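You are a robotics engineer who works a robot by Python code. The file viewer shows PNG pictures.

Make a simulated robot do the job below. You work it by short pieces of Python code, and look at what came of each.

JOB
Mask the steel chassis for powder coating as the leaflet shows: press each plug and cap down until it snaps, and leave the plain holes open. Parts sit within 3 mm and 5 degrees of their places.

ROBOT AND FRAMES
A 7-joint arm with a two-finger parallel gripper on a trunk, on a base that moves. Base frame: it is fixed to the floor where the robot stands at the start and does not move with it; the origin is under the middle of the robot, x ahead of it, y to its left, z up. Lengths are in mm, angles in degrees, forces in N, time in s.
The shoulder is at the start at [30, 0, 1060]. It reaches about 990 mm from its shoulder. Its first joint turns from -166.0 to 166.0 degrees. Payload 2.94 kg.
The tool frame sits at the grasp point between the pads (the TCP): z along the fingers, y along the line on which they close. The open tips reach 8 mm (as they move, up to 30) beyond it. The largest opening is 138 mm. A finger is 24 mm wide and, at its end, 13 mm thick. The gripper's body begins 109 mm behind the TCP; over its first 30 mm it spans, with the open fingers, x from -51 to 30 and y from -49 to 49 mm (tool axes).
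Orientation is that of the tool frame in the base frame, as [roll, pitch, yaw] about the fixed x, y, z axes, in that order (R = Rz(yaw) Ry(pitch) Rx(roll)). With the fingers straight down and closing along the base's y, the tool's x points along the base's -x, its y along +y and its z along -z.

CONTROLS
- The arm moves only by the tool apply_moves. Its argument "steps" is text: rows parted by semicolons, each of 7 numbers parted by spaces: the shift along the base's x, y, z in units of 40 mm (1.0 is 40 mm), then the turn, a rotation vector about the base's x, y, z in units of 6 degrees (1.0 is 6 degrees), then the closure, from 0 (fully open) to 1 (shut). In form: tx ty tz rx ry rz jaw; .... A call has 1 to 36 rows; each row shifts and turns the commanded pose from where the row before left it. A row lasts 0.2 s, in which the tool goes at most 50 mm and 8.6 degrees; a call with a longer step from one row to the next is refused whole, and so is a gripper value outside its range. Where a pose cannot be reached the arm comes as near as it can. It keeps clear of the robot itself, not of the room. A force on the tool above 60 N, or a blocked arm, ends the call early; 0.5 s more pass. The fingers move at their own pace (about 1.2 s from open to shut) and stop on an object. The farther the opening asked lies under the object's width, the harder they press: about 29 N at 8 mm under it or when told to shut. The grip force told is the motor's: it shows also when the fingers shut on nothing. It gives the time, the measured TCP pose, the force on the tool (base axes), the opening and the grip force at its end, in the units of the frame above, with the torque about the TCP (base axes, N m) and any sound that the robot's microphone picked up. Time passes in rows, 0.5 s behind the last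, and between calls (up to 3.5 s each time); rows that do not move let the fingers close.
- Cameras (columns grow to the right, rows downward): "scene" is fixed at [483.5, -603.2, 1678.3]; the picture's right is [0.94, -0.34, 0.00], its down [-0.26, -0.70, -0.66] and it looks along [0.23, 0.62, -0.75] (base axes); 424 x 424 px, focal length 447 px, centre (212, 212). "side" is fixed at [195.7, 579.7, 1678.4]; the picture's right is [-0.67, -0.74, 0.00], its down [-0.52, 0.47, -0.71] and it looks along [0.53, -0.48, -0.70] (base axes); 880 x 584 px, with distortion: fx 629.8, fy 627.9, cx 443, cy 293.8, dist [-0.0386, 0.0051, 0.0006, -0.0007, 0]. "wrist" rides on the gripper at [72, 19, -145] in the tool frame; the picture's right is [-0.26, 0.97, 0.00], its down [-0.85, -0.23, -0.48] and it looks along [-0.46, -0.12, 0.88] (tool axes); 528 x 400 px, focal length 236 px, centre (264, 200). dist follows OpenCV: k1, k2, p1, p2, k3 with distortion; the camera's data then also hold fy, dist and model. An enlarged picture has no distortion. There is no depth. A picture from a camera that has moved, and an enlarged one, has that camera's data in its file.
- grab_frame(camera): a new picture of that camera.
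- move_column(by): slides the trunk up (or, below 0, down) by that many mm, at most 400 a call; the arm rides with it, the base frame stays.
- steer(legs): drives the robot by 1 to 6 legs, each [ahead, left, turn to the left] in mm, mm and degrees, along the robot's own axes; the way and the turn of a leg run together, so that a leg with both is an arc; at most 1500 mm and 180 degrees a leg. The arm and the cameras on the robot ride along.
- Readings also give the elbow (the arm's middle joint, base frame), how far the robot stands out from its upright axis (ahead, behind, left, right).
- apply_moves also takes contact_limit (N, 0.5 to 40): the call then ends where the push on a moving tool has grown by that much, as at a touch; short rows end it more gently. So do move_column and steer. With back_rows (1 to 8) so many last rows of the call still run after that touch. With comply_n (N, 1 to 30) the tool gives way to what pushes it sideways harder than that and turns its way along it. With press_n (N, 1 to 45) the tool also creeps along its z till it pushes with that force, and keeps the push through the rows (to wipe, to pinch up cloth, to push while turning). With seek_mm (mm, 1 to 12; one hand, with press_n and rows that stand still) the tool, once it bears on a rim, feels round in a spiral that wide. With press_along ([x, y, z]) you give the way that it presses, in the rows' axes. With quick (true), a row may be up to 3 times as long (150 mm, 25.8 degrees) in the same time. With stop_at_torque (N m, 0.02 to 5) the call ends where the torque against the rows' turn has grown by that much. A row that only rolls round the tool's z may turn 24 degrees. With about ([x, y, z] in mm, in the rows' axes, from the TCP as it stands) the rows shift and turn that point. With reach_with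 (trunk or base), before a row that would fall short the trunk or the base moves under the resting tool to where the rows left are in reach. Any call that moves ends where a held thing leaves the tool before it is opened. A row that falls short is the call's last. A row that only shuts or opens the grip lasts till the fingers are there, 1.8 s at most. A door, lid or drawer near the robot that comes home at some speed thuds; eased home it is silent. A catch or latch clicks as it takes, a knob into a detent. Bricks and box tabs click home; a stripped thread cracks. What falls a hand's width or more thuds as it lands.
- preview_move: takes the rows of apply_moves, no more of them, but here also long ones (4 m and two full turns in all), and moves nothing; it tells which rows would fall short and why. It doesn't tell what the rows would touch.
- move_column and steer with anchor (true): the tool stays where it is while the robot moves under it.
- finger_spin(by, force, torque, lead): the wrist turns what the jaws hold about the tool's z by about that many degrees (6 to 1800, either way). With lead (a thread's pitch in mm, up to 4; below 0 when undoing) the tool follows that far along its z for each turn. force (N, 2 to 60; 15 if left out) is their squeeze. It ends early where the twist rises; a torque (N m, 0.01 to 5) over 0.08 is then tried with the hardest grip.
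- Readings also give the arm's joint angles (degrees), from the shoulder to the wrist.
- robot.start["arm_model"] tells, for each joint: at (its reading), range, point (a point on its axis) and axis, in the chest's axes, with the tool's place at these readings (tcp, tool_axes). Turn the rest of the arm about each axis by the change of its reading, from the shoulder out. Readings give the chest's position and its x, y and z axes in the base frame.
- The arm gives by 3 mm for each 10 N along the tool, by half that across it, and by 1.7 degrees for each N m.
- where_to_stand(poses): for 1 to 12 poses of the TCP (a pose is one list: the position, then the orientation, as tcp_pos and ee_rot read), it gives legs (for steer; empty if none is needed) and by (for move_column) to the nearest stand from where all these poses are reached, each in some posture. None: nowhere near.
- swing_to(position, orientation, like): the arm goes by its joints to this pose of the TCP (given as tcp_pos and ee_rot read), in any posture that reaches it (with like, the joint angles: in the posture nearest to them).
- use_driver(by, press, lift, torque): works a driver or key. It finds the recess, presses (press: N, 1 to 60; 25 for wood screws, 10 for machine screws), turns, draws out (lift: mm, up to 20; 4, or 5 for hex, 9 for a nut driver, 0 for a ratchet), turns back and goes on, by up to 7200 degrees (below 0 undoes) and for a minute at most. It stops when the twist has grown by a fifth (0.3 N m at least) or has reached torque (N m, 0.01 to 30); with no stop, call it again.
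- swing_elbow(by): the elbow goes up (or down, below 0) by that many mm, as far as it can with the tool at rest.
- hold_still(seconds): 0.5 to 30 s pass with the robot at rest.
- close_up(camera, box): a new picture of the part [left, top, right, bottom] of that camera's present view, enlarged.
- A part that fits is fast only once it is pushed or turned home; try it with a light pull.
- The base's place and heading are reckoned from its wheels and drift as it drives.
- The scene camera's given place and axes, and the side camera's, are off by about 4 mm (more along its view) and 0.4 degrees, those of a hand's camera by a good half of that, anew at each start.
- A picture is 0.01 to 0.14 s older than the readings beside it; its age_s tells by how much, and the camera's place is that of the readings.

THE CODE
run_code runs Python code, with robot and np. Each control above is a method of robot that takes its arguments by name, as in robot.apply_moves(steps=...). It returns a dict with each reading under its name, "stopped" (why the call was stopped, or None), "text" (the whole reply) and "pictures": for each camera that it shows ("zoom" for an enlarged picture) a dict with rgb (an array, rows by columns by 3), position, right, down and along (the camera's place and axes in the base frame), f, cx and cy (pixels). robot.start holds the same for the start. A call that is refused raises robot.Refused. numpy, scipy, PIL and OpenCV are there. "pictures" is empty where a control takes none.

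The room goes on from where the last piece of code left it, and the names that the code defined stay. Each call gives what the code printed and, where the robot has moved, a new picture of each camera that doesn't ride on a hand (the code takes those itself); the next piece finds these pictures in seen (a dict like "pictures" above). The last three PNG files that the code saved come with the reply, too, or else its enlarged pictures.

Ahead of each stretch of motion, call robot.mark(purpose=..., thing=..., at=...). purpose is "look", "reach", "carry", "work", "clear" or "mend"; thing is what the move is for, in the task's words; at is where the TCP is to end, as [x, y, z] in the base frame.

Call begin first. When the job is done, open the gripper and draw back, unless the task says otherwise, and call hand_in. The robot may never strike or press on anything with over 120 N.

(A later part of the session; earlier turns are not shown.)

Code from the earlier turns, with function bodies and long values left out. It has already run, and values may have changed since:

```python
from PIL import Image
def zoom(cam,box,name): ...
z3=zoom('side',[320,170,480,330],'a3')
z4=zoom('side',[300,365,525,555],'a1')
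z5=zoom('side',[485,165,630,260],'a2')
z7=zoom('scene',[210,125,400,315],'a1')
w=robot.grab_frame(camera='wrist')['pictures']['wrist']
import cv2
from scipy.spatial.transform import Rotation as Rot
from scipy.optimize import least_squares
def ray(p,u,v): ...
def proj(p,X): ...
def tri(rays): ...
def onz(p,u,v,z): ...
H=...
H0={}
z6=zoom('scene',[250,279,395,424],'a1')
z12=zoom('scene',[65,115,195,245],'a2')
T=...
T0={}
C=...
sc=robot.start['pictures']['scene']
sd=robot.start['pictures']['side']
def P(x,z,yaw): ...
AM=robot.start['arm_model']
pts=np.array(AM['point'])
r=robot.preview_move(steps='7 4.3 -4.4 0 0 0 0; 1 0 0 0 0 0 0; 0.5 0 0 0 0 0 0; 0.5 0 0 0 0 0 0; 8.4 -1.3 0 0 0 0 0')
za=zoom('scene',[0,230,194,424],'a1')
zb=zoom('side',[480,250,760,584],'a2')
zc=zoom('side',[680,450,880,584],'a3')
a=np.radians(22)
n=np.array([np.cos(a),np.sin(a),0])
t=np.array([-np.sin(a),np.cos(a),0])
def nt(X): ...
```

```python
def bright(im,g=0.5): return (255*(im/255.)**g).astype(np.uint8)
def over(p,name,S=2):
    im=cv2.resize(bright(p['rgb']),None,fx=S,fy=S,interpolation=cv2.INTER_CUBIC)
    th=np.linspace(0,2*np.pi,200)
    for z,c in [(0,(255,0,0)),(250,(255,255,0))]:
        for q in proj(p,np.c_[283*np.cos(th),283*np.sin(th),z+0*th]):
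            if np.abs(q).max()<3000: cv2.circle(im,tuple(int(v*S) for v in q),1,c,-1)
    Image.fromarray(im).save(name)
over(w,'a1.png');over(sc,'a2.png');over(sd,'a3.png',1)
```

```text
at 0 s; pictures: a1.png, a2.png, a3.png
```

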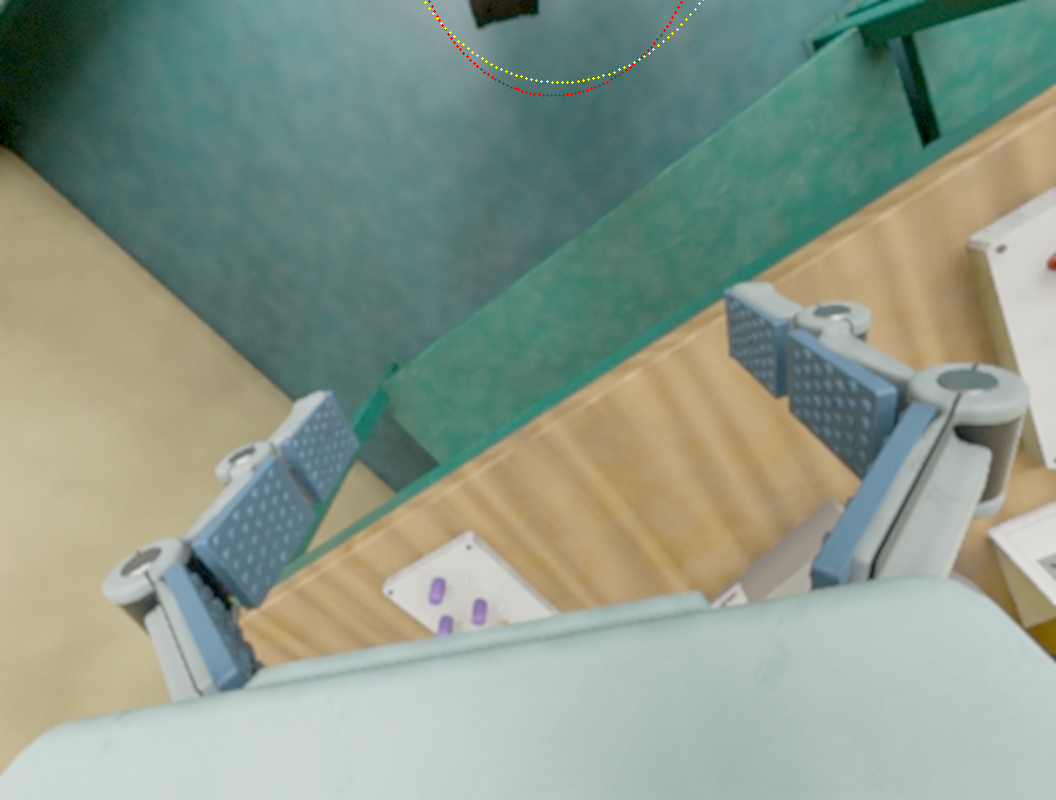

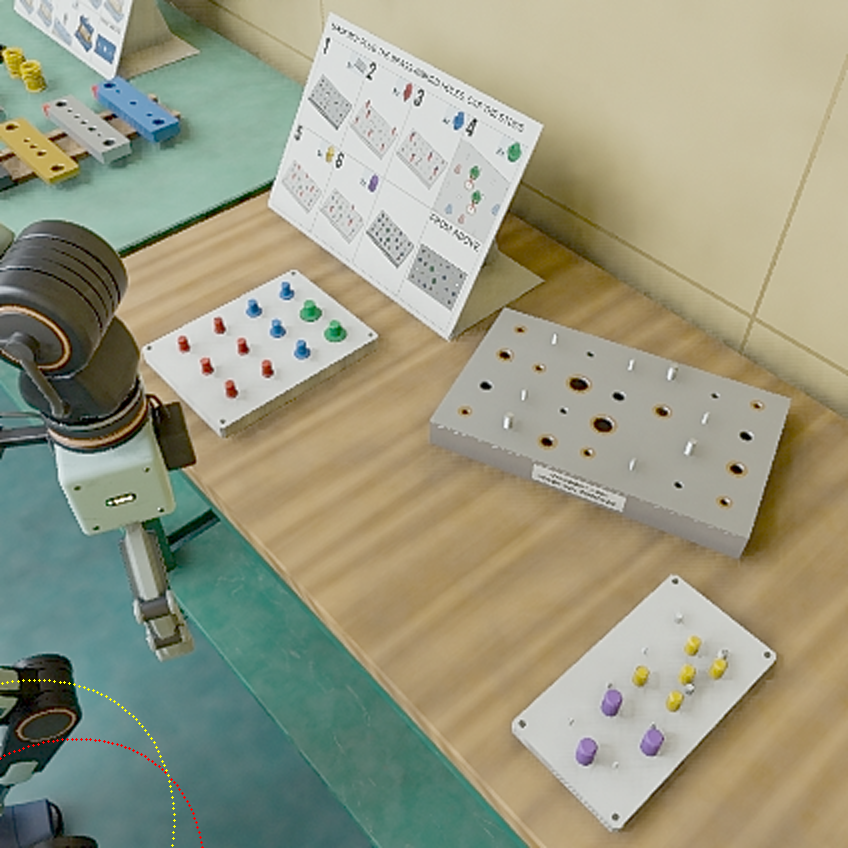

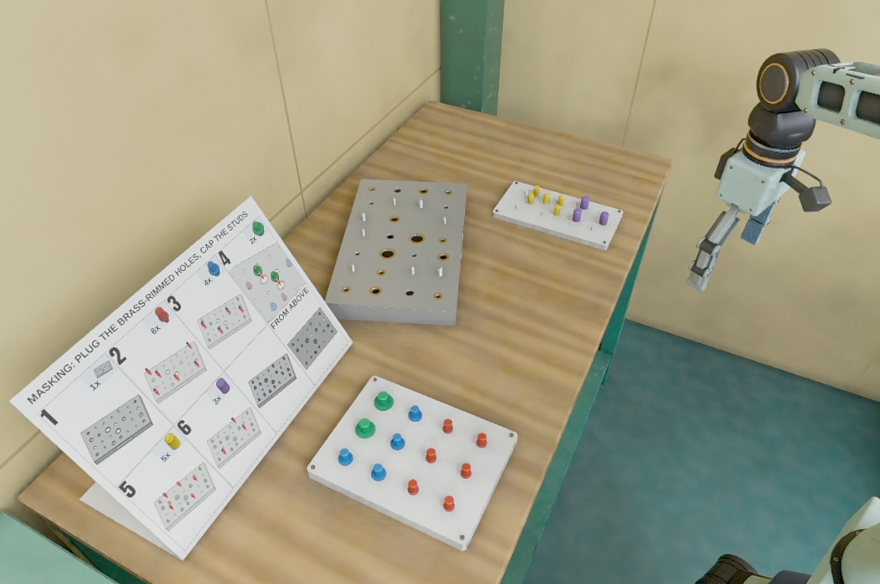

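```python
def zoom(cam,box,name=None,g=1):
    r=robot.close_up(camera=cam,box=[float(b) for b in box])
    p=r['pictures']['zoom']
    if name: Image.fromarray(bright(p['rgb'],g)).save(name+'.png')
    return p
q1=zoom('scene',[0,320,104,424],'a1',0.45)
q2=zoom('wrist',[200,0,332,100],'a2',0.45)
q3=zoom('side',[680,450,880,584],'a3',0.45)
```

```text
at 0 s; pictures: a1.png, a2.png, a3.png
```

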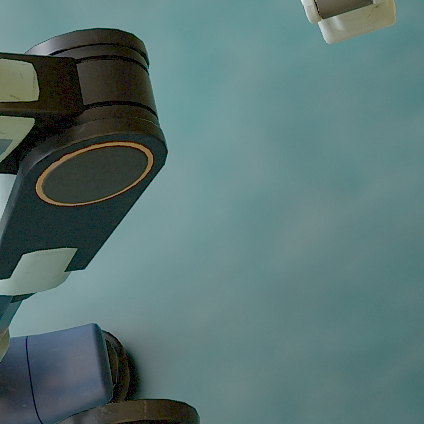

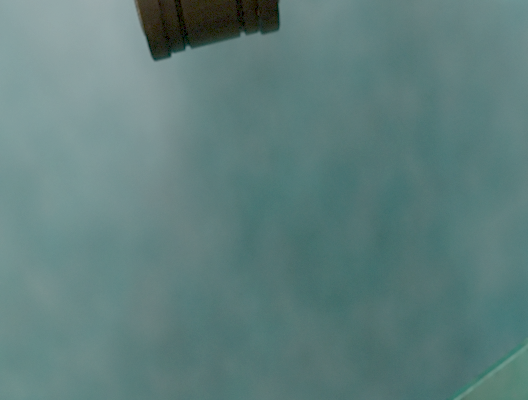

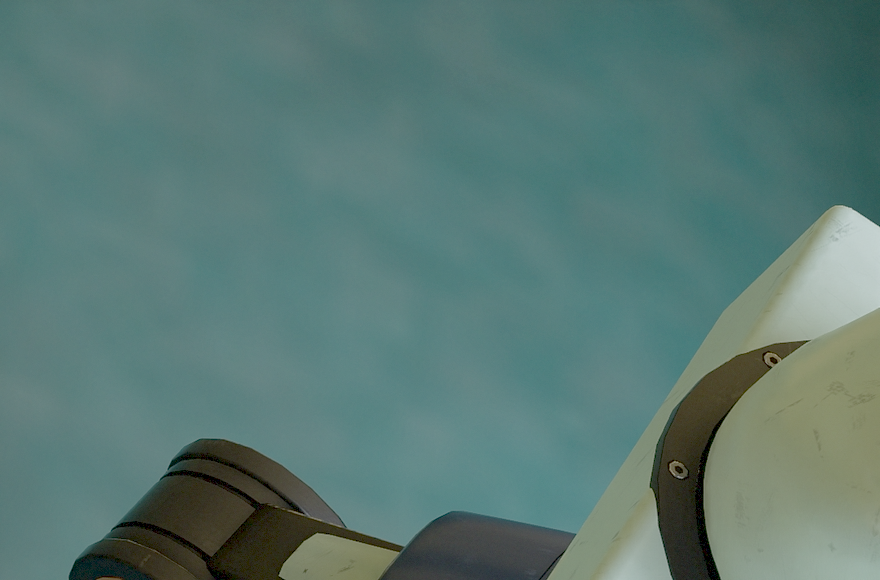

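```python
import time
SZ={'scene':(424,424),'side':(880,584),'wrist':(528,400)}
F0={'scene':447.,'side':629.,'wrist':236.4}
def mosaic(cam,box,S=6,name=None):
    W,Hh=SZ[cam];tw,th=W/S,Hh/S
    l,tp,r,b=box
    nx=max(1,int(np.ceil((r-l-tw)/(tw*0.9)))+1);ny=max(1,int(np.ceil((b-tp-th)/(th*0.9)))+1)
    tiles=[]
    for y in np.linspace(tp,max(tp,b-th),ny):
        for x in np.linspace(l,max(l,r-tw),nx):
            x=min(max(x,0),W-tw-1e-6);y=min(max(y,0),Hh-th-1e-6)
            tiles.append(zoom(cam,[x,y,x+tw,y+th]))
    f=F0[cam]*S
    ex=np.array([[(-p['cx'])/p['f'],(-p['cy'])/p['f'],(p['rgb'].shape[1]-p['cx'])/p['f'],(p['rgb'].shape[0]-p['cy'])/p['f']] for p in tiles])*f
    x0,y0=np.floor(ex[:,:2].min(0));x1,y1=np.ceil(ex[:,2:].max(0))
    acc=np.zeros((int(y1-y0),int(x1-x0),3),np.float32);ws=np.zeros(acc.shape[:2],np.float32)
    for p in tiles:
        s=f/p['f'];h,w_=p['rgb'].shape[:2]
        # continuous coords: pixel i covers [i,i+1]
        M=np.array([[s,0,s*(0.5-p['cx'])-x0-0.5],[0,s,s*(0.5-p['cy'])-y0-0.5]])
        wt=np.minimum.outer(np.minimum(np.arange(h),np.arange(h)[::-1]),np.minimum(np.arange(w_),np.arange(w_)[::-1])).clip(0,20).astype(np.float32)
        im=cv2.warpAffine(p['rgb'].astype(np.float32),M,acc.shape[1::-1],flags=cv2.INTER_LINEAR,borderMode=cv2.BORDER_REPLICATE)
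        wt=cv2.warpAffine(wt,M,acc.shape[1::-1])
        acc+=im*wt[...,None];ws+=wt
    out={k:np.mean([p[k] for p in tiles],0) for k in ['position','right','down','along']}
    out.update(rgb=(acc/np.maximum(ws,1e-6)[...,None]).clip(0,255).astype(np.uint8),f=f,cx=-x0-0.5,cy=-y0-0.5,cam=cam)
    if name: Image.fromarray(out['rgb']).save(name+'.png')
    return out
t0=time.time()
MS=mosaic('scene',[60,120,405,424],6);print(time.time()-t0,MS['rgb'].shape)
MD=mosaic('side',[295,165,635,560],6);print(time.time()-t0,MD['rgb'].shape)
import pickle;pickle.dump((MS,MD),open('m0.pkl','wb'))
def crop(p,X,r):
    u,v=proj(p,X);return cv2.getRectSubPix(p['rgb'],(2*r,2*r),(float(u),float(v)))
def sheet(ims,nc,name,S=1):
    while len(ims)%nc: ims=ims+[np.zeros_like(ims[0])]
    im=np.vstack([np.hstack(ims[i:i+nc]) for i in range(0,len(ims),nc)])
    if S!=1: im=cv2.resize(im,None,fx=S,fy=S,interpolation=cv2.INTER_CUBIC)
    Image.fromarray(im).save(name+'.png')
A0={**H0,**T0}
ks=['R2','B2','G1','CY0','CP0','r3','b1','g1','Y0','P0']
sheet([crop(MD,A0[k]-[0,0,5],75) for k in ks]+[crop(MS,A0[k]-[0,0,5],75) for k in ks],5,'a1',2)
q=zoom('side',[140,215,290,335],'a2')
def Rt(tilt,az):
    # fingers lean forward (towards azimuth az) by tilt; camera on the robot's side
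    return (Rot.from_euler('z',az,degrees=True)*Rot.from_euler('y',-tilt,degrees=True)*Rot.from_euler('xyz',[180,0,180],degrees=True))
print(Rt(30,22).as_matrix())
for tl in [30,35,45]:
    e=list(Rt(tl,22).as_euler('xyz',degrees=True))
    for ks in [['r5'],['P1'],['b2'],['r5','B3','CP0']]:
        print(tl,ks,robot.where_to_stand(poses=[[float(A0[k][0]),float(A0[k][1]),920]+e for k in ks])['text'].replace('\n',' '))
```

```text
23.216782808303833 (1824, 2070, 3)
51.95822596549988 (2395, 2074, 3)
[[-0.8  -0.37  0.46]
 [-0.32  0.93  0.19]
 [-0.5   0.   -0.87]]
30 ['r5'] legs: None by: None
30 ['P1'] legs: [[300.0, -300.0, 0.0]] by: 100.0
30 ['b2'] legs: [[300.0, -300.0, 0.0]] by: 100.0
30 ['r5', 'B3', 'CP0'] legs: None by: None
35 ['r5'] legs: [[300.0, -300.0, 0.0]] by: 0.0
35 ['P1'] legs: [[300.0, -300.0, 0.0]] by: 0.0
35 ['b2'] legs: [[300.0, -300.0, 0.0]] by: 0.0
35 ['r5', 'B3', 'CP0'] legs: [[300.0, -300.0, 0.0]] by: 0.0
45 ['r5'] legs: [[300.0, -300.0, 0.0]] by: 0.0
45 ['P1'] legs: [[300.0, -300.0, 0.0]] by: 0.0
45 ['b2'] legs: [[225.0, -150.0, 0.0]] by: 0.0
45 ['r5', 'B3', 'CP0'] legs: [[300.0, -300.0, 0.0], [0.0, 0.0, 15.0]] by: 0.0
at 0 s; pictures: scene, side, a1.png, a2.png
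```

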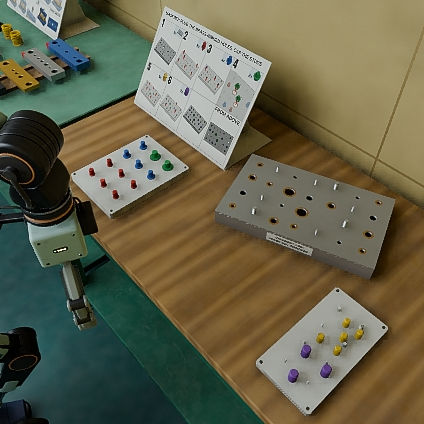

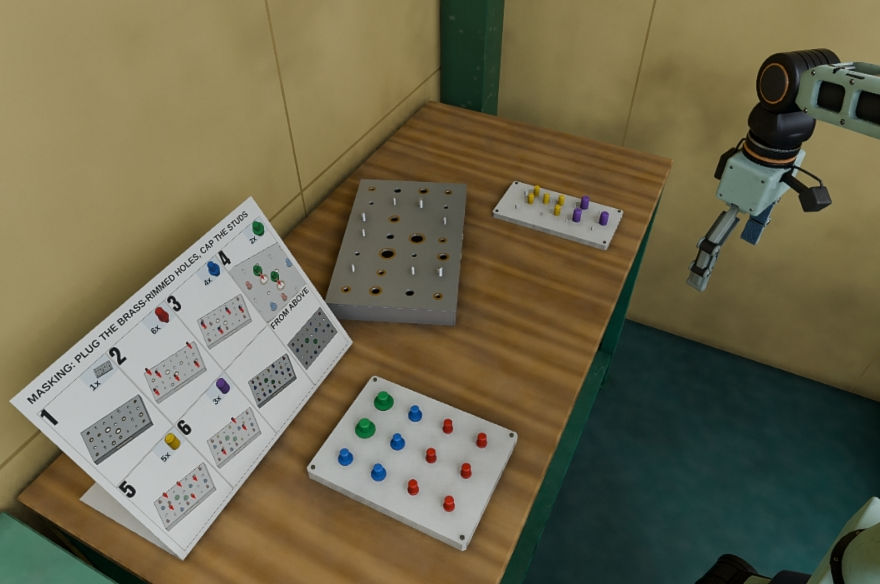

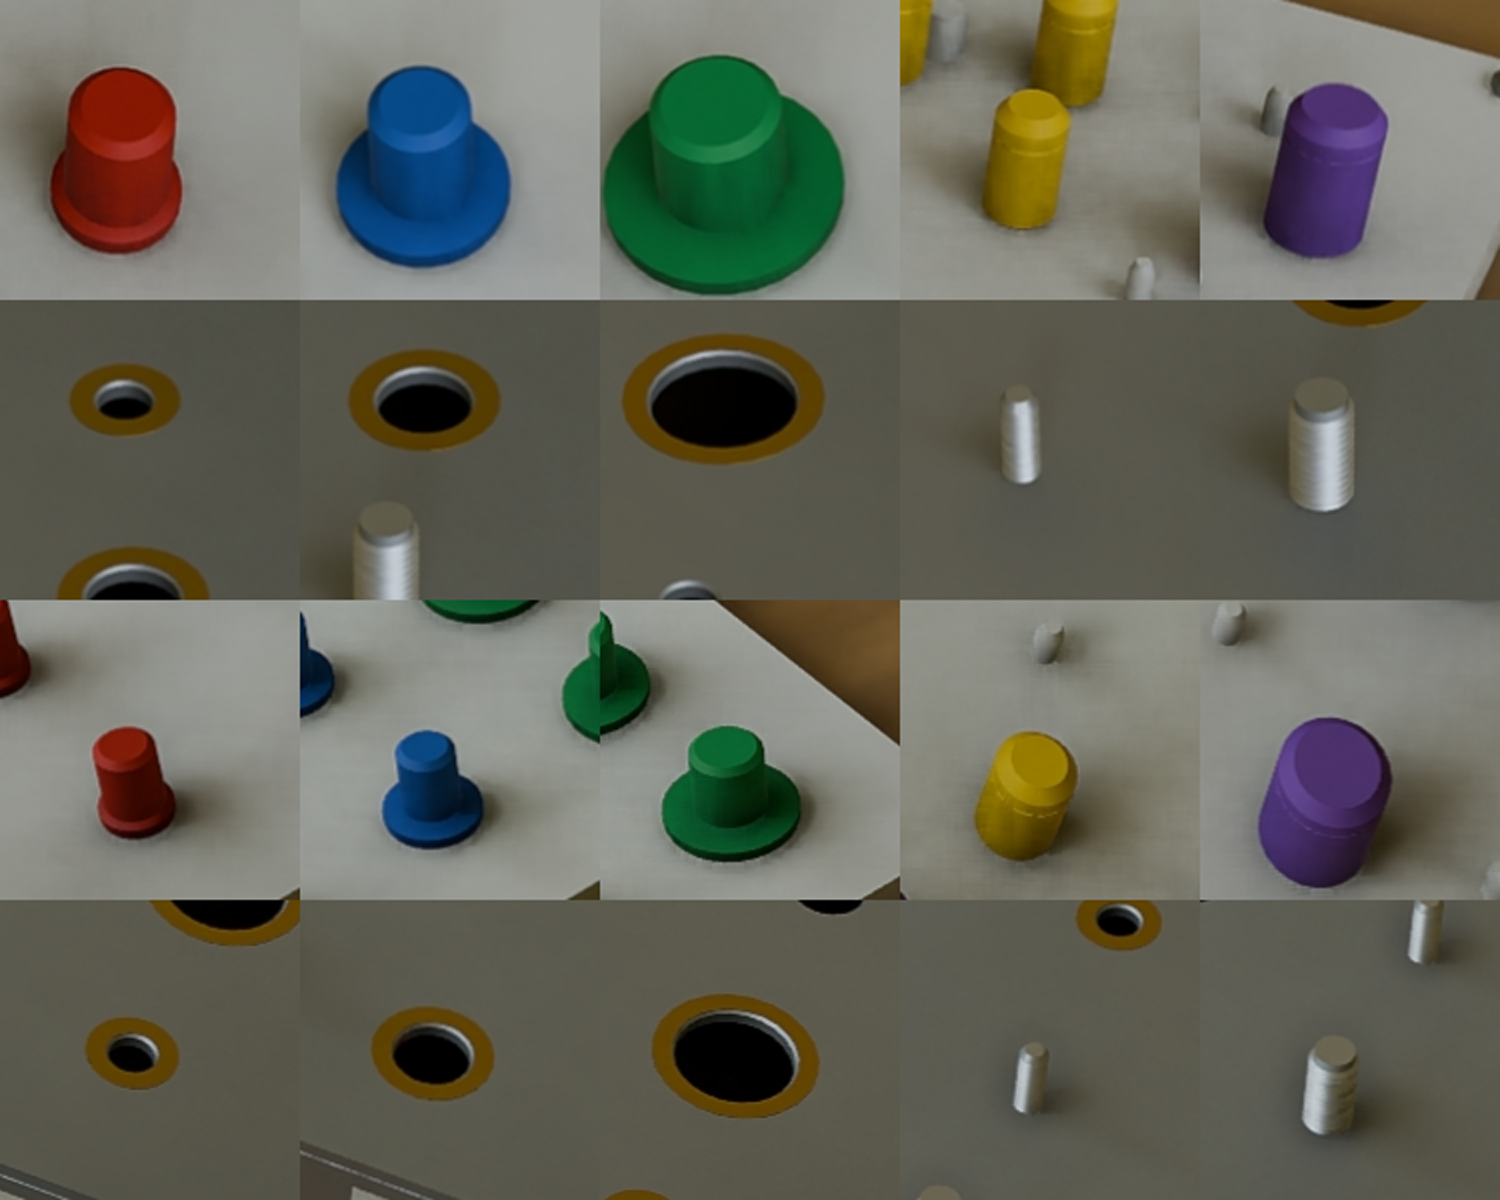

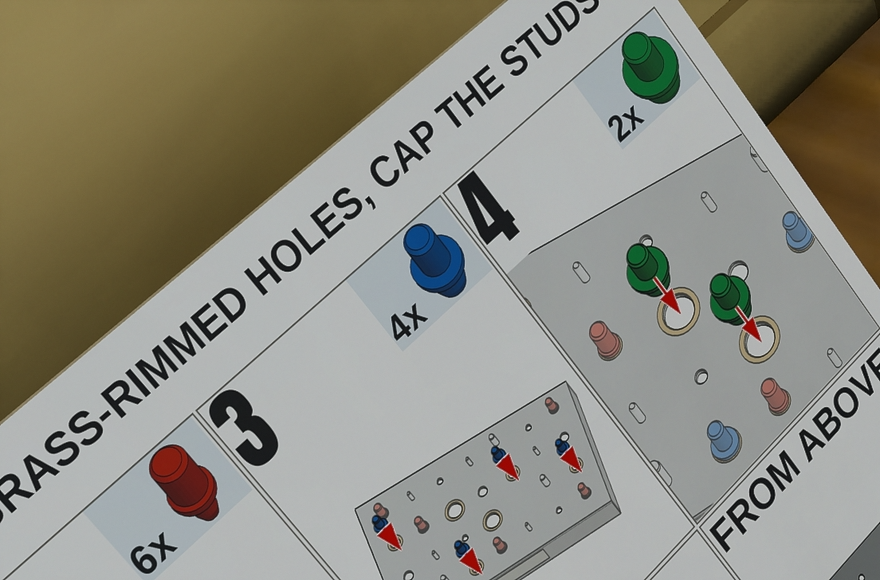

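```python
from scipy.ndimage import map_coordinates,gaussian_filter1d
TH=np.linspace(0,2*np.pi,96,endpoint=False);CIRC=np.c_[np.cos(TH),np.sin(TH),0*TH]
# shapes: base point X is on the supporting surface
SH={'r':[8.3],'b':[11.3],'g':[15.3],'R':[6,18,7.5,2.5,1.2],'B':[6,18,10.5,2.5,1.2],'G':[8,18,14.5,2.5,1.2],'CY':[6.5,21,2.],'CP':[8.5,25,2.],'Y':[3,15],'P':[5,19]}
def kind(k): return k.rstrip('0123456789')
def pieces(kd,s=None):
    s=SH[kd] if s is None else s
    if kd in 'rbg': return [[(s[0],0)]]
    if kd in 'RBG': return [[(s[2],0),(s[2],s[3])],[(s[0],s[3]),(s[0],s[1]-s[4]),(s[0]-s[4],s[1])]]
    if kd in('CY','CP'): return [[(s[0],0),(s[0],s[1]-s[2]),(s[0]-s[2],s[1])]]
    return [[(s[0],0),(s[0],s[1]-1.5),(s[0]-1,s[1])]]
def ppts(p,X,pc,R=None):
    Q=np.vstack([CIRC*r+[0,0,z] for r,z in pc])
    if R is not None: Q=Q@R.T
    return proj(p,Q+X)
def outline(p,X,pcs,step=1.5,R=None):
    hs=[cv2.convexHull(ppts(p,X,pc,R).astype(np.float32))[:,0] for pc in pcs];out=[]
    for i,h in enumerate(hs):
        h2=np.vstack([h,h[:1]]).astype(float);d=np.diff(h2,axis=0);L=np.linalg.norm(d,axis=1);c=np.r_[0,np.cumsum(L)]
        for s in np.arange(0,c[-1],step):
            j=min(np.searchsorted(c,s,'right')-1,len(L)-1);q=h2[j]+d[j]*(s-c[j])/L[j];nn=np.array([d[j,1],-d[j,0]])/L[j]
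            if nn@(q-h.mean(0))<0: nn=-nn
            if all(cv2.pointPolygonTest(hh,(float(q[0]),float(q[1])),True)<-3 for m,hh in enumerate(hs) if m!=i): out.append([*q,*nn,i])
    return np.array(out)
def score(c,kd):
    c=c.astype(float);r,g,b=c[...,0],c[...,1],c[...,2];s=r+g+b+25
    if kd in('r','b','g','CY'): return (r+g-2*b)/s
    if kd=='R': return (2*r-g-b)/s/1.5
    if kd=='B': return (b-r)/s*1.5
    if kd=='G': return (g-r)/s*1.5
    if kd=='CP': return (b+r-2*g)/s*2
    return s/400
def edges(p,ol,kd,rng):
    s=np.arange(-rng-3,rng+3.01,0.25)
    uv=ol[:,None,:2]+s[None,:,None]*ol[:,None,2:4]
    h,w_=p['rgb'].shape[:2]
    c=np.stack([map_coordinates(p['rgb'][...,i],[uv[...,1],uv[...,0]],order=1,output=float) for i in range(3)],-1)
    scv=score(c,kd);g=-gaussian_filter1d(scv,4,axis=1,order=1);g[:,:12]=0;g[:,-12:]=0
    j=g.argmax(1);out=[]
    for i,jj in enumerate(j):
        if jj<=12 or jj>=len(s)-13: continue
        if uv[i].min()<2 or uv[i,:,0].max()>w_-3 or uv[i,:,1].max()>h-3 or c[i].sum(-1).min()==0: continue
        if scv[i,jj-12]-scv[i,jj+12]<0.15: continue
        ci,co=c[i,jj-12:jj-8].mean(0),c[i,jj+9:jj+13].mean(0)
        al=((c[i,jj-9:jj+10]-co)@(ci-co)/max(((ci-co)**2).sum(),1)).clip(0,1)
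        off=s[jj-9]-0.125+al.sum()*0.25
        out.append([*(ol[i,:2]+off*ol[i,2:4]),*ol[i,2:]])
    return np.array(out).reshape(-1,5)
def eres(p,X,pcs,E,R=None):
    r=np.zeros(len(E))
    for i,pc in enumerate(pcs):
        m=E[:,4]==i
        if m.any(): r[m]=(E[m,:2]*E[m,2:4]).sum(1)-(E[m,2:4]@ppts(p,X,pc,R).T).max(1)
    return r
def fit1(p,X,kd,rngs=(14,7,3,3),pcs=None,keep=None):
    X=np.array(X,float);pcs=pcs or pieces(kd)
    d=X-p['position'];d/=np.linalg.norm(d);u=np.cross(d,[0,0,1]);u/=np.linalg.norm(u);B=np.array([u,np.cross(d,u)])
    for rng in rngs:
        ol=outline(p,X,pcs);n0=len(ol)
        if keep is not None: ol=ol[keep(ol)]
        if len(ol)<8: return None
        E=edges(p,ol,kd,rng)
        if len(E)<8: return None
        s=least_squares(lambda x:eres(p,X+x@B,pcs,E),[0,0],loss='cauchy',f_scale=max(rng/4,.7));X=X+s.x@B
    r=eres(p,X,pcs,E)
    return dict(X=X,uv=proj(p,X),E=E,frac=(np.abs(r)<1.5).sum()/n0,med=np.median(r),rms=np.sqrt(np.mean(np.minimum(r**2,4))))
def base0(k):
    kd=kind(k);return A0[k]-[0,0,SH[kd][1] if len(SH[kd])>1 else 0]
KS=[k for k in A0 if kind(k) in SH]
zz={**{k:(z7,z3,H[k]) for k in H},**{k:(z12,z4,T[k]) for k in T},**{k:(z6,z5,C[k]) for k in C}}
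OB={'S':{},'D':{}}
for k in KS:
    for i,(nm,p) in enumerate([('S',MS),('D',MD)]):
        o,d=ray(zz[k][i],*zz[k][2][i]);X=o+d*((A0[k]-o)@d)+base0(k)-A0[k]
        OB[nm][k]=fit1(p,X,kind(k),(6,3,3))
    print(k,[(round(OB[m][k]['frac'],2),round(OB[m][k]['med'],2),round(OB[m][k]['rms'],2)) for m in 'SD'] .__repr__().replace('np.float64',''))
def show(p,f,kd,r=75,S=2,pcs=None,R=None):
    c=proj(p,f['X']+[0,0,7 if kd not in 'rbg' else 0])
    im=cv2.resize(cv2.getRectSubPix(p['rgb'],(2*r,2*r),(float(c[0]),float(c[1]))),None,fx=S,fy=S,interpolation=cv2.INTER_CUBIC)
    for q in outline(p,f['X'],pcs or pieces(kd),3,R):
        x,y=((q[:2]-c+r)*S-0.5).round().astype(int);cv2.circle(im,(int(x),int(y)),0,(255,255,255),-1)
    return im
ks=['R2','B2','G1','CY0','CP0','r3','b1','g1','Y0','P0']
sheet([show(MD,OB['D'][k],kind(k)) for k in ks]+[show(MS,OB['S'][k],kind(k)) for k in ks],5,'a1')
```

```text
r0 [((0.71), (0.91), (1.21)), ((0.51), (0.96), (1.3))]
r1 [((0.82), (0.82), (1.07)), ((0.5), (1.2), (1.34))]
r2 [((0.76), (0.85), (1.14)), ((0.48), (1.16), (1.35))]
r3 [((0.7), (1.04), (1.26)), ((0.57), (0.99), (1.29))]
r4 [((0.66), (1.1), (1.31)), ((0.68), (0.95), (1.26))]
r5 [((0.74), (0.89), (1.17)), ((0.68), (0.98), (1.26))]
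b0 [((0.83), (0.77), (1.02)), ((0.49), (1.21), (1.37))]
b1 [((0.73), (0.87), (1.18)), ((0.56), (1.1), (1.33))]
b2 [((0.73), (0.79), (1.15)), ((0.65), (0.82), (1.27))]
b3 [((0.71), (0.93), (1.22)), ((0.72), (1.01), (1.23))]
g0 [((0.5), (0.87), (1.26)), ((0.4), (1.12), (1.32))]
g1 [((0.49), (0.96), (1.27)), ((0.4), (0.56), (1.19))]
Y0 [((0.41), (-0.01), (0.53)), ((0.41), (-0.07), (0.83))]
Y1 [((0.41), (0.01), (0.37)), ((0.41), (-0.04), (0.74))]
Y2 [((0.42), (0.0), (0.55)), ((0.42), (0.01), (0.53))]
Y3 [((0.4), (-0.03), (0.41)), ((0.42), (-0.01), (0.65))]
Y4 [((0.4), (0.01), (0.42)), ((0.41), (0.01), (0.67))]
P0 [((0.36), (-0.07), (0.5)), ((0.62), (-0.57), (0.61))]
P1 [((0.39), (-0.02), (0.27)), ((0.29), (-0.35), (1.02))]
P2 [((0.39), (-0.06), (0.41)), ((0.52), (-0.64), (0.85))]
R0 [((0.74), (0.75), (0.88)), ((0.43), (0.88), (1.27))]
R1 [((0.75), (0.73), (0.87)), ((0.44), (0.8), (1.28))]
R2 [((0.74), (0.76), (0.88)), ((0.43), (0.89), (1.29))]
R3 [((0.74), (0.67), (0.84)), ((0.41), (0.77), (1.27))]
R4 [((0.75), (0.68), (0.86)), ((0.41), (0.87), (1.3))]
R5 [((0.73), (0.74), (0.86)), ((0.48), (0.86), (1.26))]
B0 [((0.79), (0.62), (0.79)), ((0.38), (0.25), (1.25))]
B1 [((0.8), (0.63), (0.84)), ((0.38), (0.48), (1.27))]
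B2 [((0.8), (0.54), (0.85)), ((0.38), (0.49), (1.28))]
B3 [((0.8), (0.63), (0.86)), ((0.38), (0.39), (1.29))]
G0 [((0.52), (1.06), (1.3)), ((0.39), (0.21), (1.05))]
G1 [((0.52), (0.88), (1.28)), ((0.4), (0.26), (1.11))]
CP0 [((1.0), (-0.21), (0.31)), ((0.9), (-0.01), (0.67))]
CP1 [((1.0), (-0.15), (0.24)), ((0.89), (0.06), (0.66))]
CP2 [((0.99), (-0.25), (0.41)), ((0.88), (-0.02), (0.7))]
CY0 [((1.0), (-0.19), (0.25)), ((0.87), (-0.22), (0.47))]
CY1 [((1.0), (-0.25), (0.32)), ((0.89), (-0.14), (0.44))]
CY2 [((0.9), (-0.28), (0.42)), ((1.0), (-0.15), (0.49))]
CY3 [((1.0), (-0.22), (0.32)), ((0.8), (-0.26), (0.59))]
CY4 [((1.0), (-0.25), (0.36)), ((0.74), (-0.15), (0.48))]
at 0 s; pictures: a1.png
```

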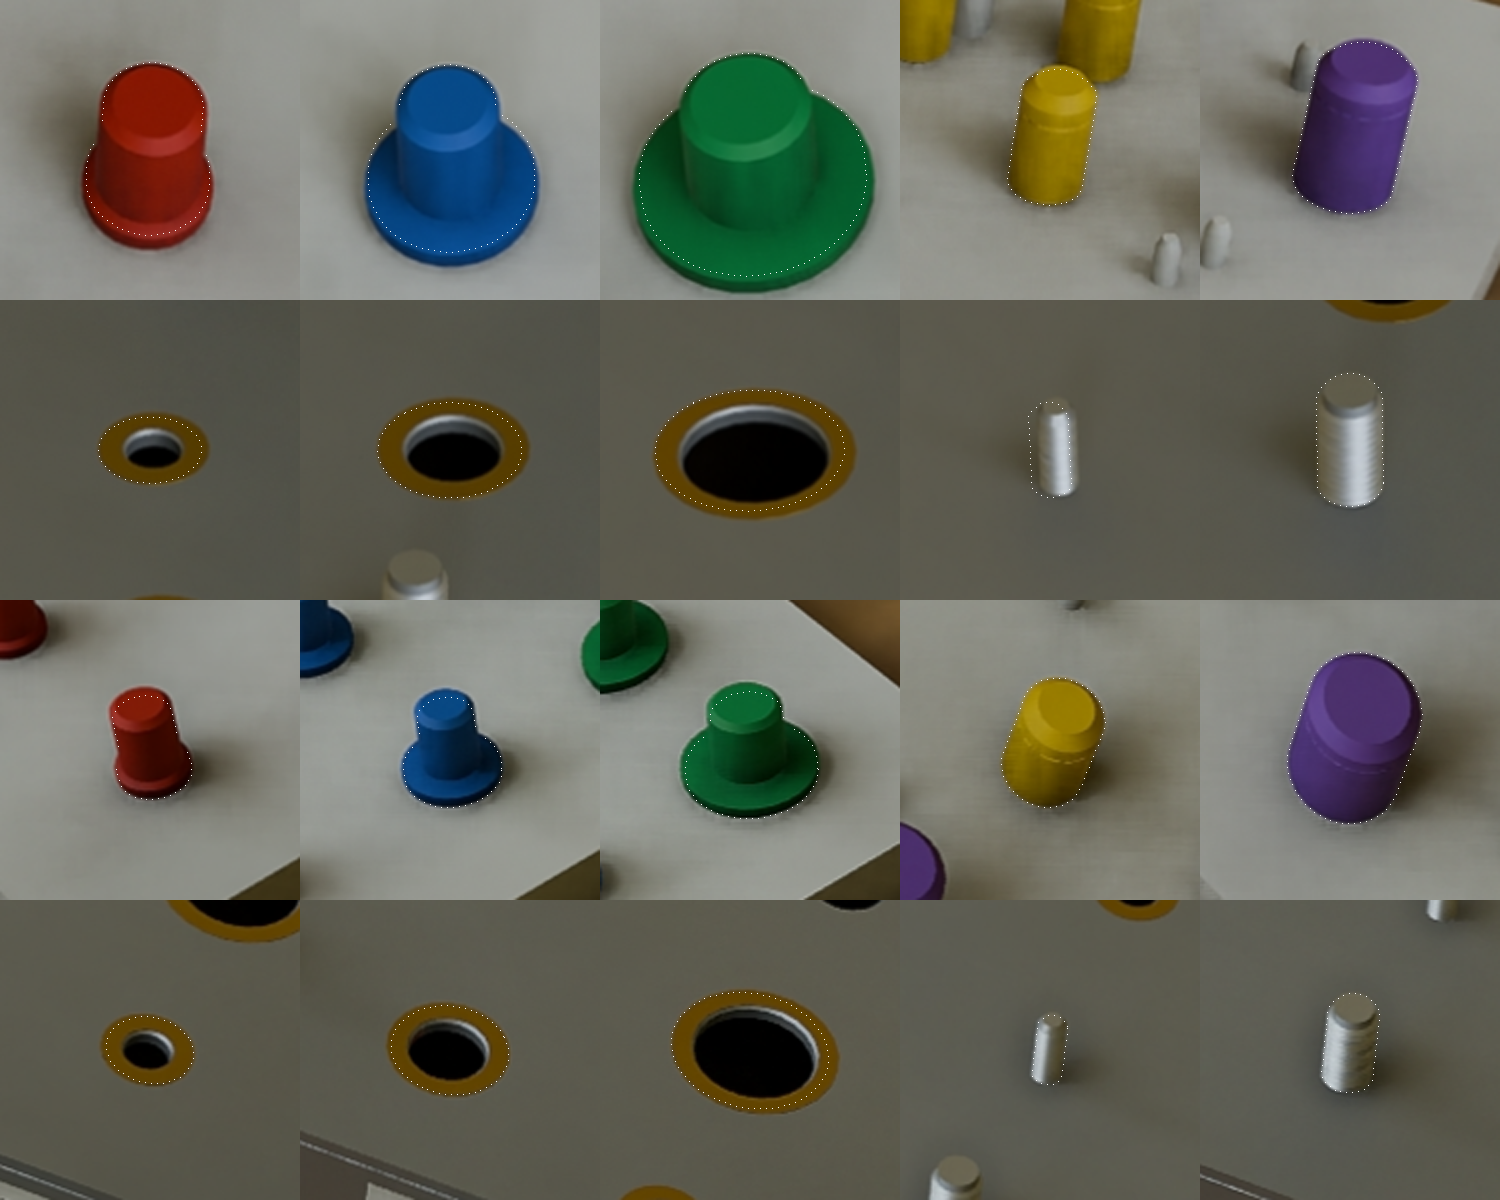

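```python
SH.update(r=[9.2],b=[12.2],g=[16.7],R=[6,20.5,8,2.5,1.2],B=[6,20.5,11,2.5,1.2],G=[8,20.5,15.5,2.5,1.2])
VW={'S':MS,'D':MD}
def fitshape(kd,views):
    obs=[(VW[m],OB[m][k]) for m in views for k in OB[m] if kind(k)==kd and OB[m][k]]
    ns=len(SH[kd])
    def f(x):
        return np.concatenate([eres(p,o['X']+x[ns+2*i]*p['right']+x[ns+2*i+1]*p['down'],pieces(kd,x[:ns]),o['E']) for i,(p,o) in enumerate(obs)])
    s=least_squares(f,np.r_[SH[kd],np.zeros(2*len(obs))],loss='cauchy',f_scale=0.7);SH[kd]=list(s.x[:ns])
_sc=score
def score(c,kd):
    if kd in 'YP':
        s=c.astype(float).sum(-1);bg=np.median(s[:,-6:],axis=1,keepdims=True)
        return np.tanh(np.abs(s-bg)/60)*0.6
    return _sc(c,kd)
for it in range(3):
    for m in 'SD':
        for k in KS: OB[m][k]=fit1(VW[m],OB[m][k]['X'],kind(k),(8,4,3) if it==0 else (3,))
    for kd in SH: fitshape(kd,'SD')
for kd in SH: print(kd,np.array(SH[kd]))
for k in KS: print(k,np.array([(OB[m][k]['frac'],OB[m][k]['med'],OB[m][k]['rms']) for m in 'SD']).ravel())
ks=['R2','B2','G1','CY0','CP0','r3','b1','g1','Y0','P0']
sheet([show(MD,OB['D'][k],kind(k)) for k in ks]+[show(MS,OB['S'][k],kind(k)) for k in ks],5,'a1')
ks=[k for k in KS if kind(k) in 'YP']
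sheet([show(VW[m],OB[m][k],kind(k),40,4) for m in 'SD' for k in ks],4,'a2')
```

```text
r [8.87]
b [11.84]
g [16.29]
R [ 6.44 19.4   7.92  2.81  0.89]
B [ 6.44 19.33 10.91  2.63  0.73]
G [ 8.31 18.84 15.38  2.62  0.23]
CY [ 6.38 23.19  3.75]
CP [ 8.4  27.28  3.66]
Y [ 2.64 16.06]
P [ 4.72 19.65]
r0 [ 1.   -0.15  0.17  1.    0.1   0.15]
r1 [ 1.   -0.11  0.13  1.    0.15  0.18]
r2 [ 1.   -0.11  0.14  1.    0.13  0.16]
r3 [ 1.   -0.13  0.15  1.    0.12  0.17]
r4 [ 1.   -0.11  0.15  1.    0.04  0.1 ]
r5 [ 1.   -0.12  0.14  1.    0.05  0.1 ]
b0 [ 1.   -0.14  0.15  1.    0.16  0.19]
b1 [ 1.   -0.15  0.18  1.    0.14  0.18]
b2 [ 1.   -0.12  0.16  1.    0.07  0.14]
b3 [ 1.   -0.13  0.15  1.    0.08  0.11]
g0 [ 1.   -0.2   0.22  1.    0.17  0.21]
g1 [ 1.   -0.2   0.22  1.    0.14  0.19]
Y0 [ 0.81  0.19  0.83  0.89 -0.03  0.6 ]
Y1 [ 0.77  0.24  0.64  0.74 -0.2   0.99]
Y2 [ 0.76  0.09  0.78  0.79 -0.24  0.86]
Y3 [ 0.72 -0.03  0.96  0.96  0.1   0.48]
Y4 [ 0.28 -0.04  1.32  0.87 -0.12  0.7 ]
P0 [0.72 0.04 0.77 0.9  0.16 0.51]
P1 [ 0.69  0.01  0.73  0.82 -0.28  0.7 ]
P2 [ 0.68 -0.03  0.87  0.88 -0.05  0.54]
R0 [ 1.   -0.13  0.2   1.    0.03  0.12]
R1 [ 1.   -0.18  0.22  1.    0.04  0.16]
R2 [ 1.   -0.14  0.21  1.    0.04  0.15]
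R3 [ 1.   -0.17  0.21  1.    0.07  0.15]
R4 [ 1.   -0.17  0.21  1.    0.08  0.16]
R5 [ 1.   -0.13  0.2   1.    0.04  0.18]
B0 [ 1.   -0.14  0.21  1.    0.09  0.16]
B1 [ 1.   -0.18  0.25  1.    0.04  0.17]
B2 [ 1.   -0.17  0.23  1.    0.03  0.17]
B3 [ 1.   -0.13  0.19  1.    0.03  0.17]
G0 [ 1.   -0.18  0.26  1.    0.05  0.18]
G1 [ 1.   -0.21  0.28  1.    0.07  0.21]
CP0 [ 1.   -0.11  0.19  1.    0.11  0.25]
CP1 [ 1.   -0.09  0.18  1.    0.18  0.3 ]
CP2 [ 0.99 -0.13  0.35  1.    0.13  0.26]
CY0 [ 1.   -0.02  0.2   0.9   0.02  0.23]
CY1 [ 1.   -0.05  0.24  0.9   0.12  0.29]
CY2 [ 0.91 -0.11  0.31  1.    0.05  0.23]
CY3 [ 0.99 -0.08  0.25  0.89  0.02  0.28]
CY4 [ 1.   -0.06  0.29  0.84  0.14  0.42]
at 0 s; pictures: a1.png, a2.png
```

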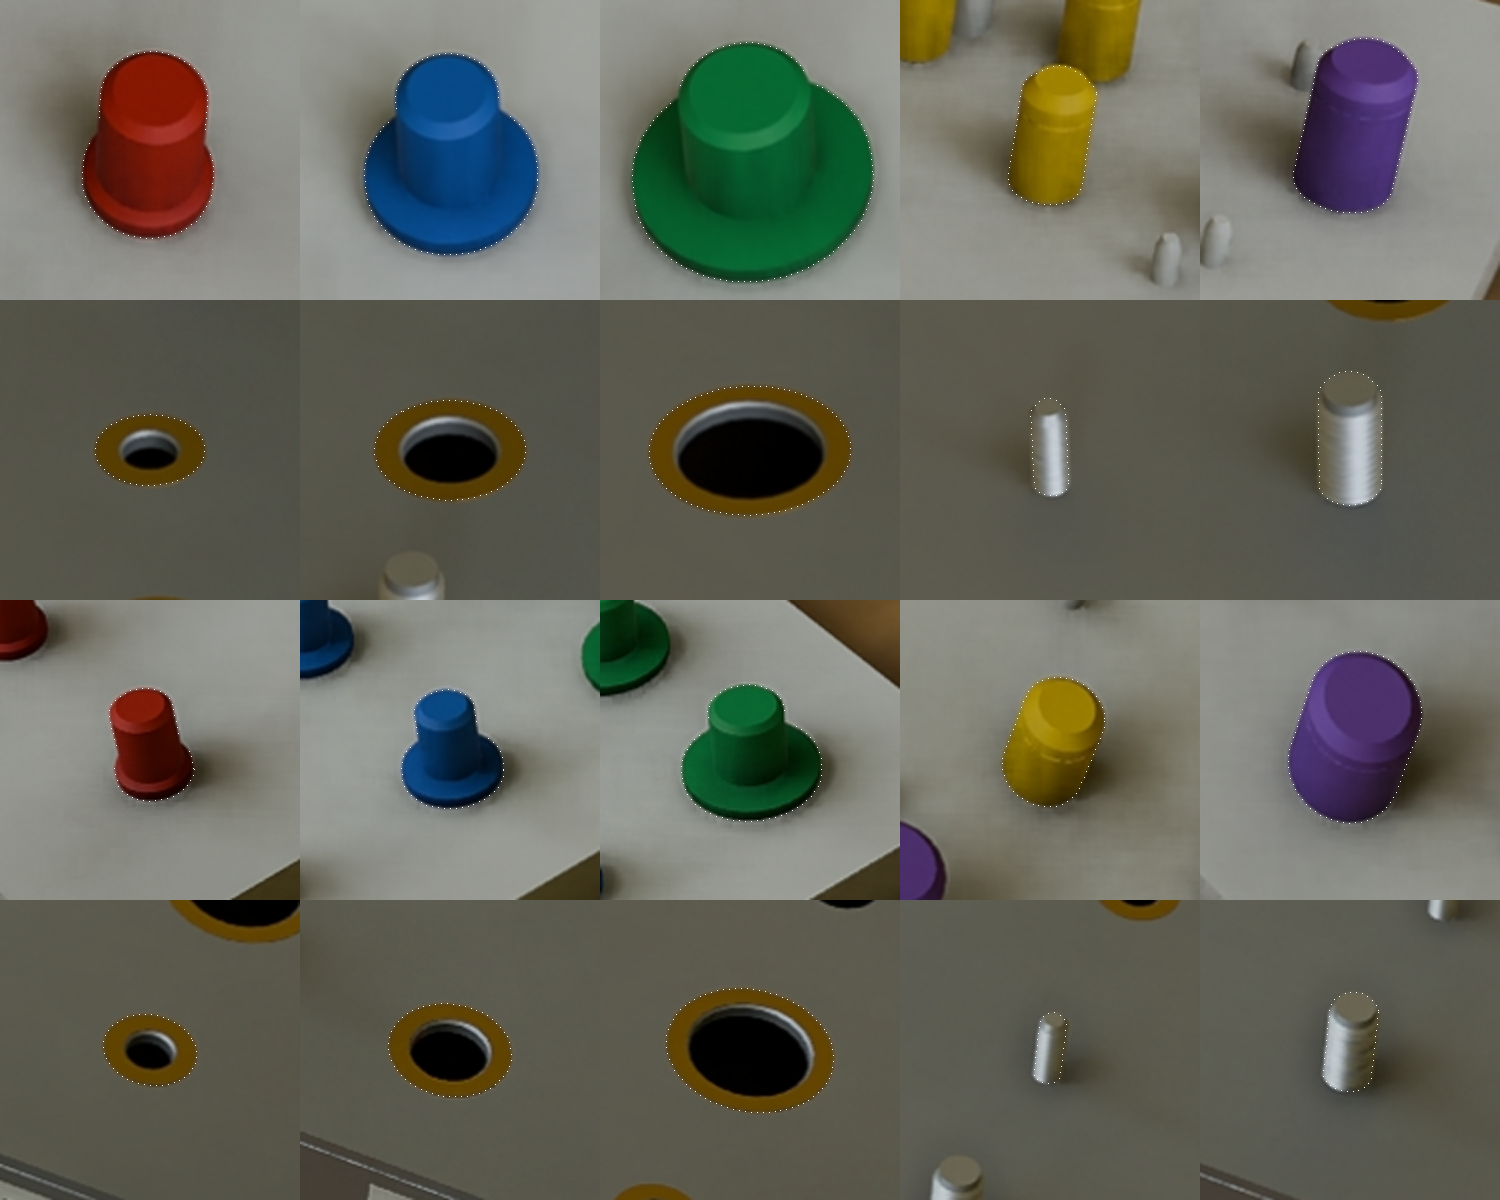

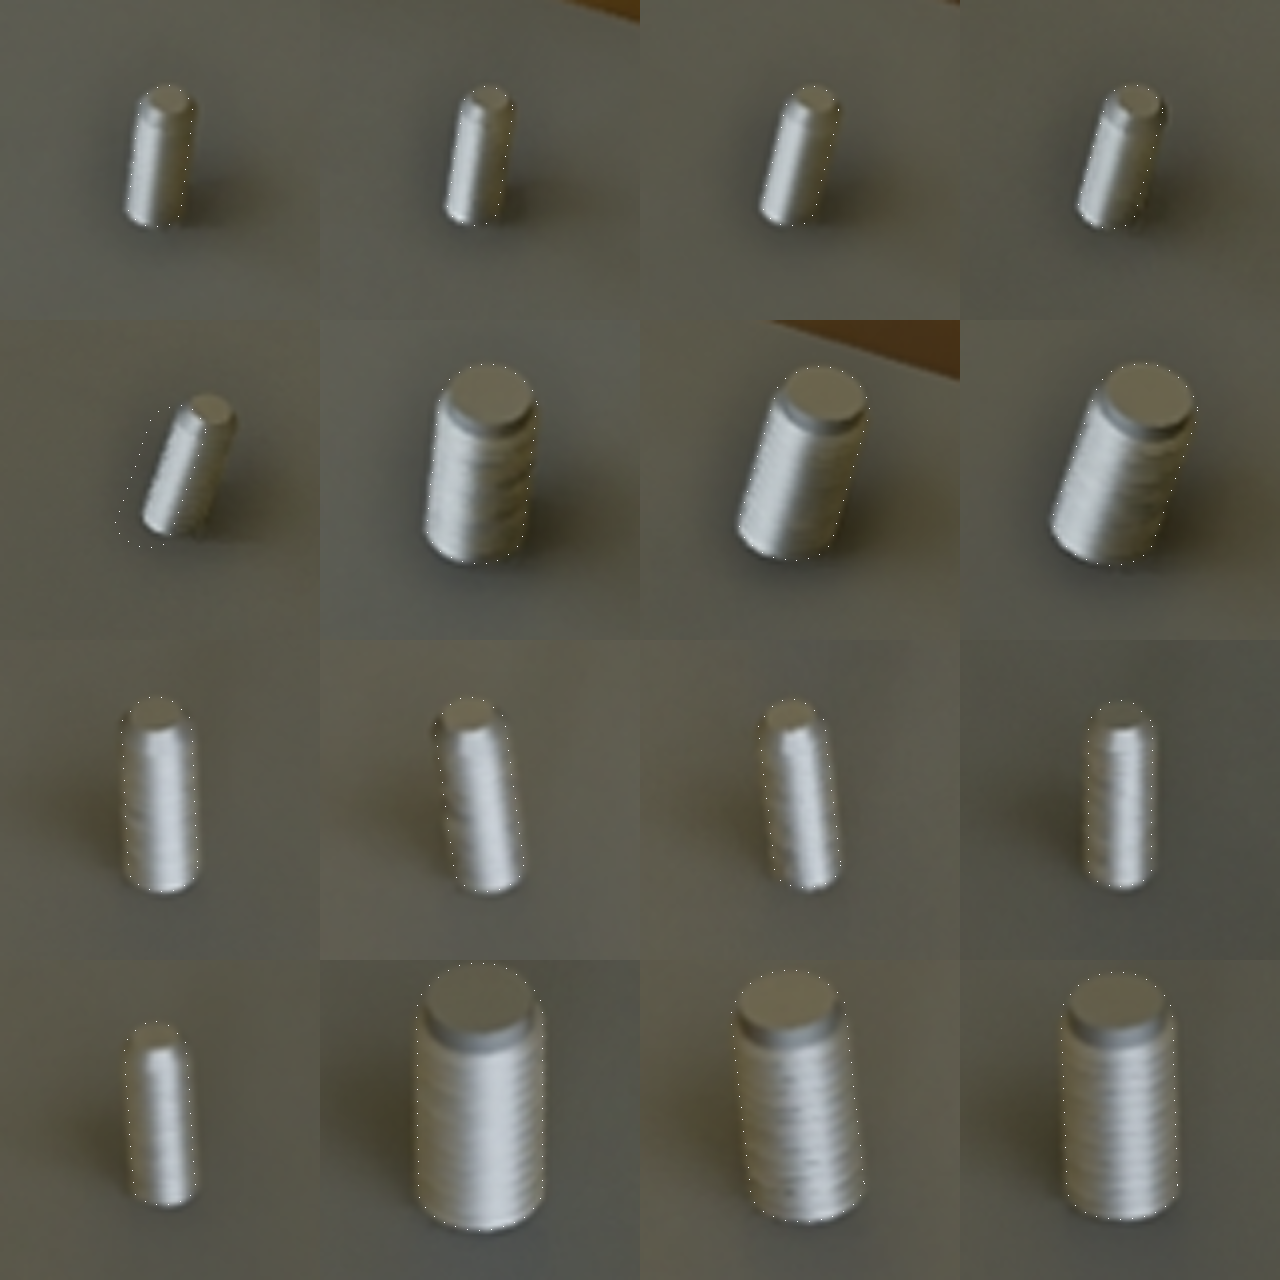

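```python
OB['S']['Y4']=fit1(MS,OB['S']['Y4']['X']+MS['right']*3-MS['down']*1.2,'Y',(3,2.5,2.5));print(OB['S']['Y4']['frac'])
def adj(p,x):
    q=dict(p);R=Rot.from_rotvec(np.radians(x[3:6])).as_matrix()
    q['position']=p['position']+x[:3]
    M=np.array([p['right'],p['down'],p['along']]).T;U,_,Vt=np.linalg.svd(M);M=R@U@Vt
    q['right'],q['down'],q['along']=M.T
    return q
def grp(k): return 0 if kind(k) in 'rbgYP' else (1 if kind(k) in 'RBG' else 2)
gi=np.array([grp(k) for k in KS]);sg=np.array([0.6 if kind(k) in 'YP' else 0.15 for k in KS])
def unpack(x): return np.c_[x[15:].reshape(-1,2),x[12:15][gi]]
def f(x):
    X=unpack(x);r=[]
    for i,m in enumerate('SD'):
        r.append(((proj(adj(VW[m],x[6*i:6*i+6]),X)-np.array([OB[m][k]['uv'] for k in KS]))/sg[:,None]).ravel())
        r.append(x[6*i:6*i+6]/[4,4,4,.3,.3,.3])
    return np.concatenate(r)
x0=np.r_[np.zeros(12),893,871,866,np.array([A0[k][:2] for k in KS]).ravel()]
s=least_squares(f,x0);print(s.x[:15],np.sqrt(np.mean(s.fun**2)),np.abs(s.fun).max())
W0=dict(zip(KS,unpack(s.x)));CAMX={'S':s.x[:6],'D':s.x[6:12]}
for k in KS: print(k,W0[k],nt(W0[k]))
print(np.linalg.norm(W0['R0']-W0['B3'])/3,np.linalg.norm(W0['R0']-W0['R2'])/2,np.linalg.norm(W0['R2']-W0['G1'])/3,np.linalg.norm(W0['B3']-W0['G1'])/2)
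```

```text
0.7868852459016393
[  0.3    0.09   2.9    0.17  -0.31  -0.07  -0.3   -0.09  -2.9    0.02   0.08   0.04 893.52 873.75 865.8 ] 0.3472087980782317 1.1003383617291245
r0 [782.7   61.05 893.52] [ 748.57 -236.6   893.52]
r1 [904.54 171.32 893.52] [ 902.85 -180.    893.52]
r2 [897.72  97.58 893.52] [ 868.91 -245.82  893.52]
r3 [891.24 -47.3  893.52] [ 808.63 -377.72  893.52]
r4 [1000.36 -162.02  893.52] [ 866.82 -524.96  893.52]
r5 [1118.03  -50.24  893.52] [1017.8  -465.4   893.52]
b0 [866.96 134.26 893.52] [ 854.13 -200.28  893.52]
b1 [854.71 -16.09 893.52] [ 786.44 -335.1   893.52]
b2 [1005.36  -19.9   893.52] [ 924.7  -395.07  893.52]
b3 [1039.31 -126.4   893.52] [ 916.28 -506.52  893.52]
g0 [931.89  55.89 893.52] [ 884.97 -297.27  893.52]
g1 [928.71 -14.44 893.52] [ 855.67 -361.28  893.52]
Y0 [857.89  55.62 893.52] [ 816.26 -269.8   893.52]
Y1 [935.98 132.5  893.52] [ 917.46 -227.78  893.52]
Y2 [1005.21   56.84  893.52] [ 953.31 -323.86  893.52]
Y3 [927.57 -85.51 893.52] [ 828.   -426.76  893.52]
Y4 [1044.04  -51.83  893.52] [ 948.6  -439.16  893.52]
P0 [821.94  21.31 893.52] [ 770.08 -288.15  893.52]
P1 [1044.89   26.92  893.52] [ 978.89 -366.47  893.52]
P2 [1001.8   -86.78  893.52] [ 896.34 -455.74  893.52]
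R0 [486.39 305.45 873.75] [565.39 101.   873.75]
R1 [506.75 254.62 873.75] [565.24  46.25 873.75]
R2 [527.09 203.78 873.75] [565.05  -8.51 873.75]
R3 [537.2  325.8  873.75] [620.13 100.84 873.75]
R4 [557.58 274.99 873.75] [619.99  46.09 873.75]
R5 [577.94 224.17 873.75] [619.83  -8.65 873.75]
B0 [588.03 346.19 873.75] [674.9  100.7  873.75]
B1 [608.42 295.39 873.75] [674.77  45.96 873.75]
B2 [628.78 244.57 873.75] [674.61  -8.78 873.75]
B3 [638.88 366.59 873.75] [729.69 100.57 873.75]
G0 [659.24 315.77 873.75] [729.53  45.82 873.75]
G1 [679.63 264.97 873.75] [729.4   -8.92 873.75]
CP0 [ 735.43 -353.87  865.8 ] [ 549.32 -603.6   865.8 ]
CP1 [ 779.25 -320.54  865.8 ] [ 602.44 -589.11  865.8 ]
CP2 [ 795.82 -366.91  865.8 ] [ 600.42 -638.31  865.8 ]
CY0 [ 819.21 -305.25  865.8 ] [ 645.21 -589.91  865.8 ]
CY1 [ 836.67 -338.79  865.8 ] [ 648.84 -627.54  865.8 ]
CY2 [ 861.99 -319.31  865.8 ] [ 679.61 -618.97  865.8 ]
CY3 [ 883.81 -294.27  865.8 ] [ 709.22 -603.92  865.8 ]
CY4 [ 893.72 -324.17  865.8 ] [ 707.21 -635.36  865.8 ]
54.765371056687506 54.75543959703848 54.78448268697152 54.74767519335002
at 0 s; pictures: none, as the robot has not moved
```

```python
def fromnt(a,b,z): return n*a+t*b+np.array([0,0,z])
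goal=fromnt(156,-395,0)
v=Rot.from_euler('z',-11,degrees=True).apply(goal-[2.9,-1.3,0])/np.sinc(11/180)
tcp_end=goal+Rot.from_euler('z',22,degrees=True).apply([417,-170,1081])
print(goal,v,tcp_end)
robot.mark(purpose='reach',thing='red plug',at=[float(x) for x in tcp_end])
r=robot.steer(legs=[[float(v[0]),float(v[1]),22]]);print(r['text'])
```

```text
[ 292.61 -307.8     0.  ] [ 227.3  -358.34    0.  ] [ 742.93 -309.21 1081.  ]
clock: 3.6
tcp_pos: [746.0, -307.5, 1081.4]
ee_rot: [-180.0, -0.1, -157.8]
ft_force: [-0.4, -0.2, 0.3]
ft_torque: [0.04, 0.02, 0.01]
opening: 138.2
gripper_force: 0.0
joint angles: [-0.8, 8.0, -27.3, 98.1, 3.8, 74.8, -27.3]
elbow: [401.4, -278.2, 1412.3]
trunk travel left (down, up): [-280.0, 174.0]
robot x, y, heading: [292.2, -304.5, 21.9]
stands out: [471.0, 283.0, 283.0, 283.0]
chest position: [292.3, -307.3, 1060.9]
chest axes: [[0.9259, 0.3777, -0.0001], [-0.3777, 0.9259, 0.0005], [0.0003, -0.0004, 1.0]]
at 4 s; pictures: scene, side
```

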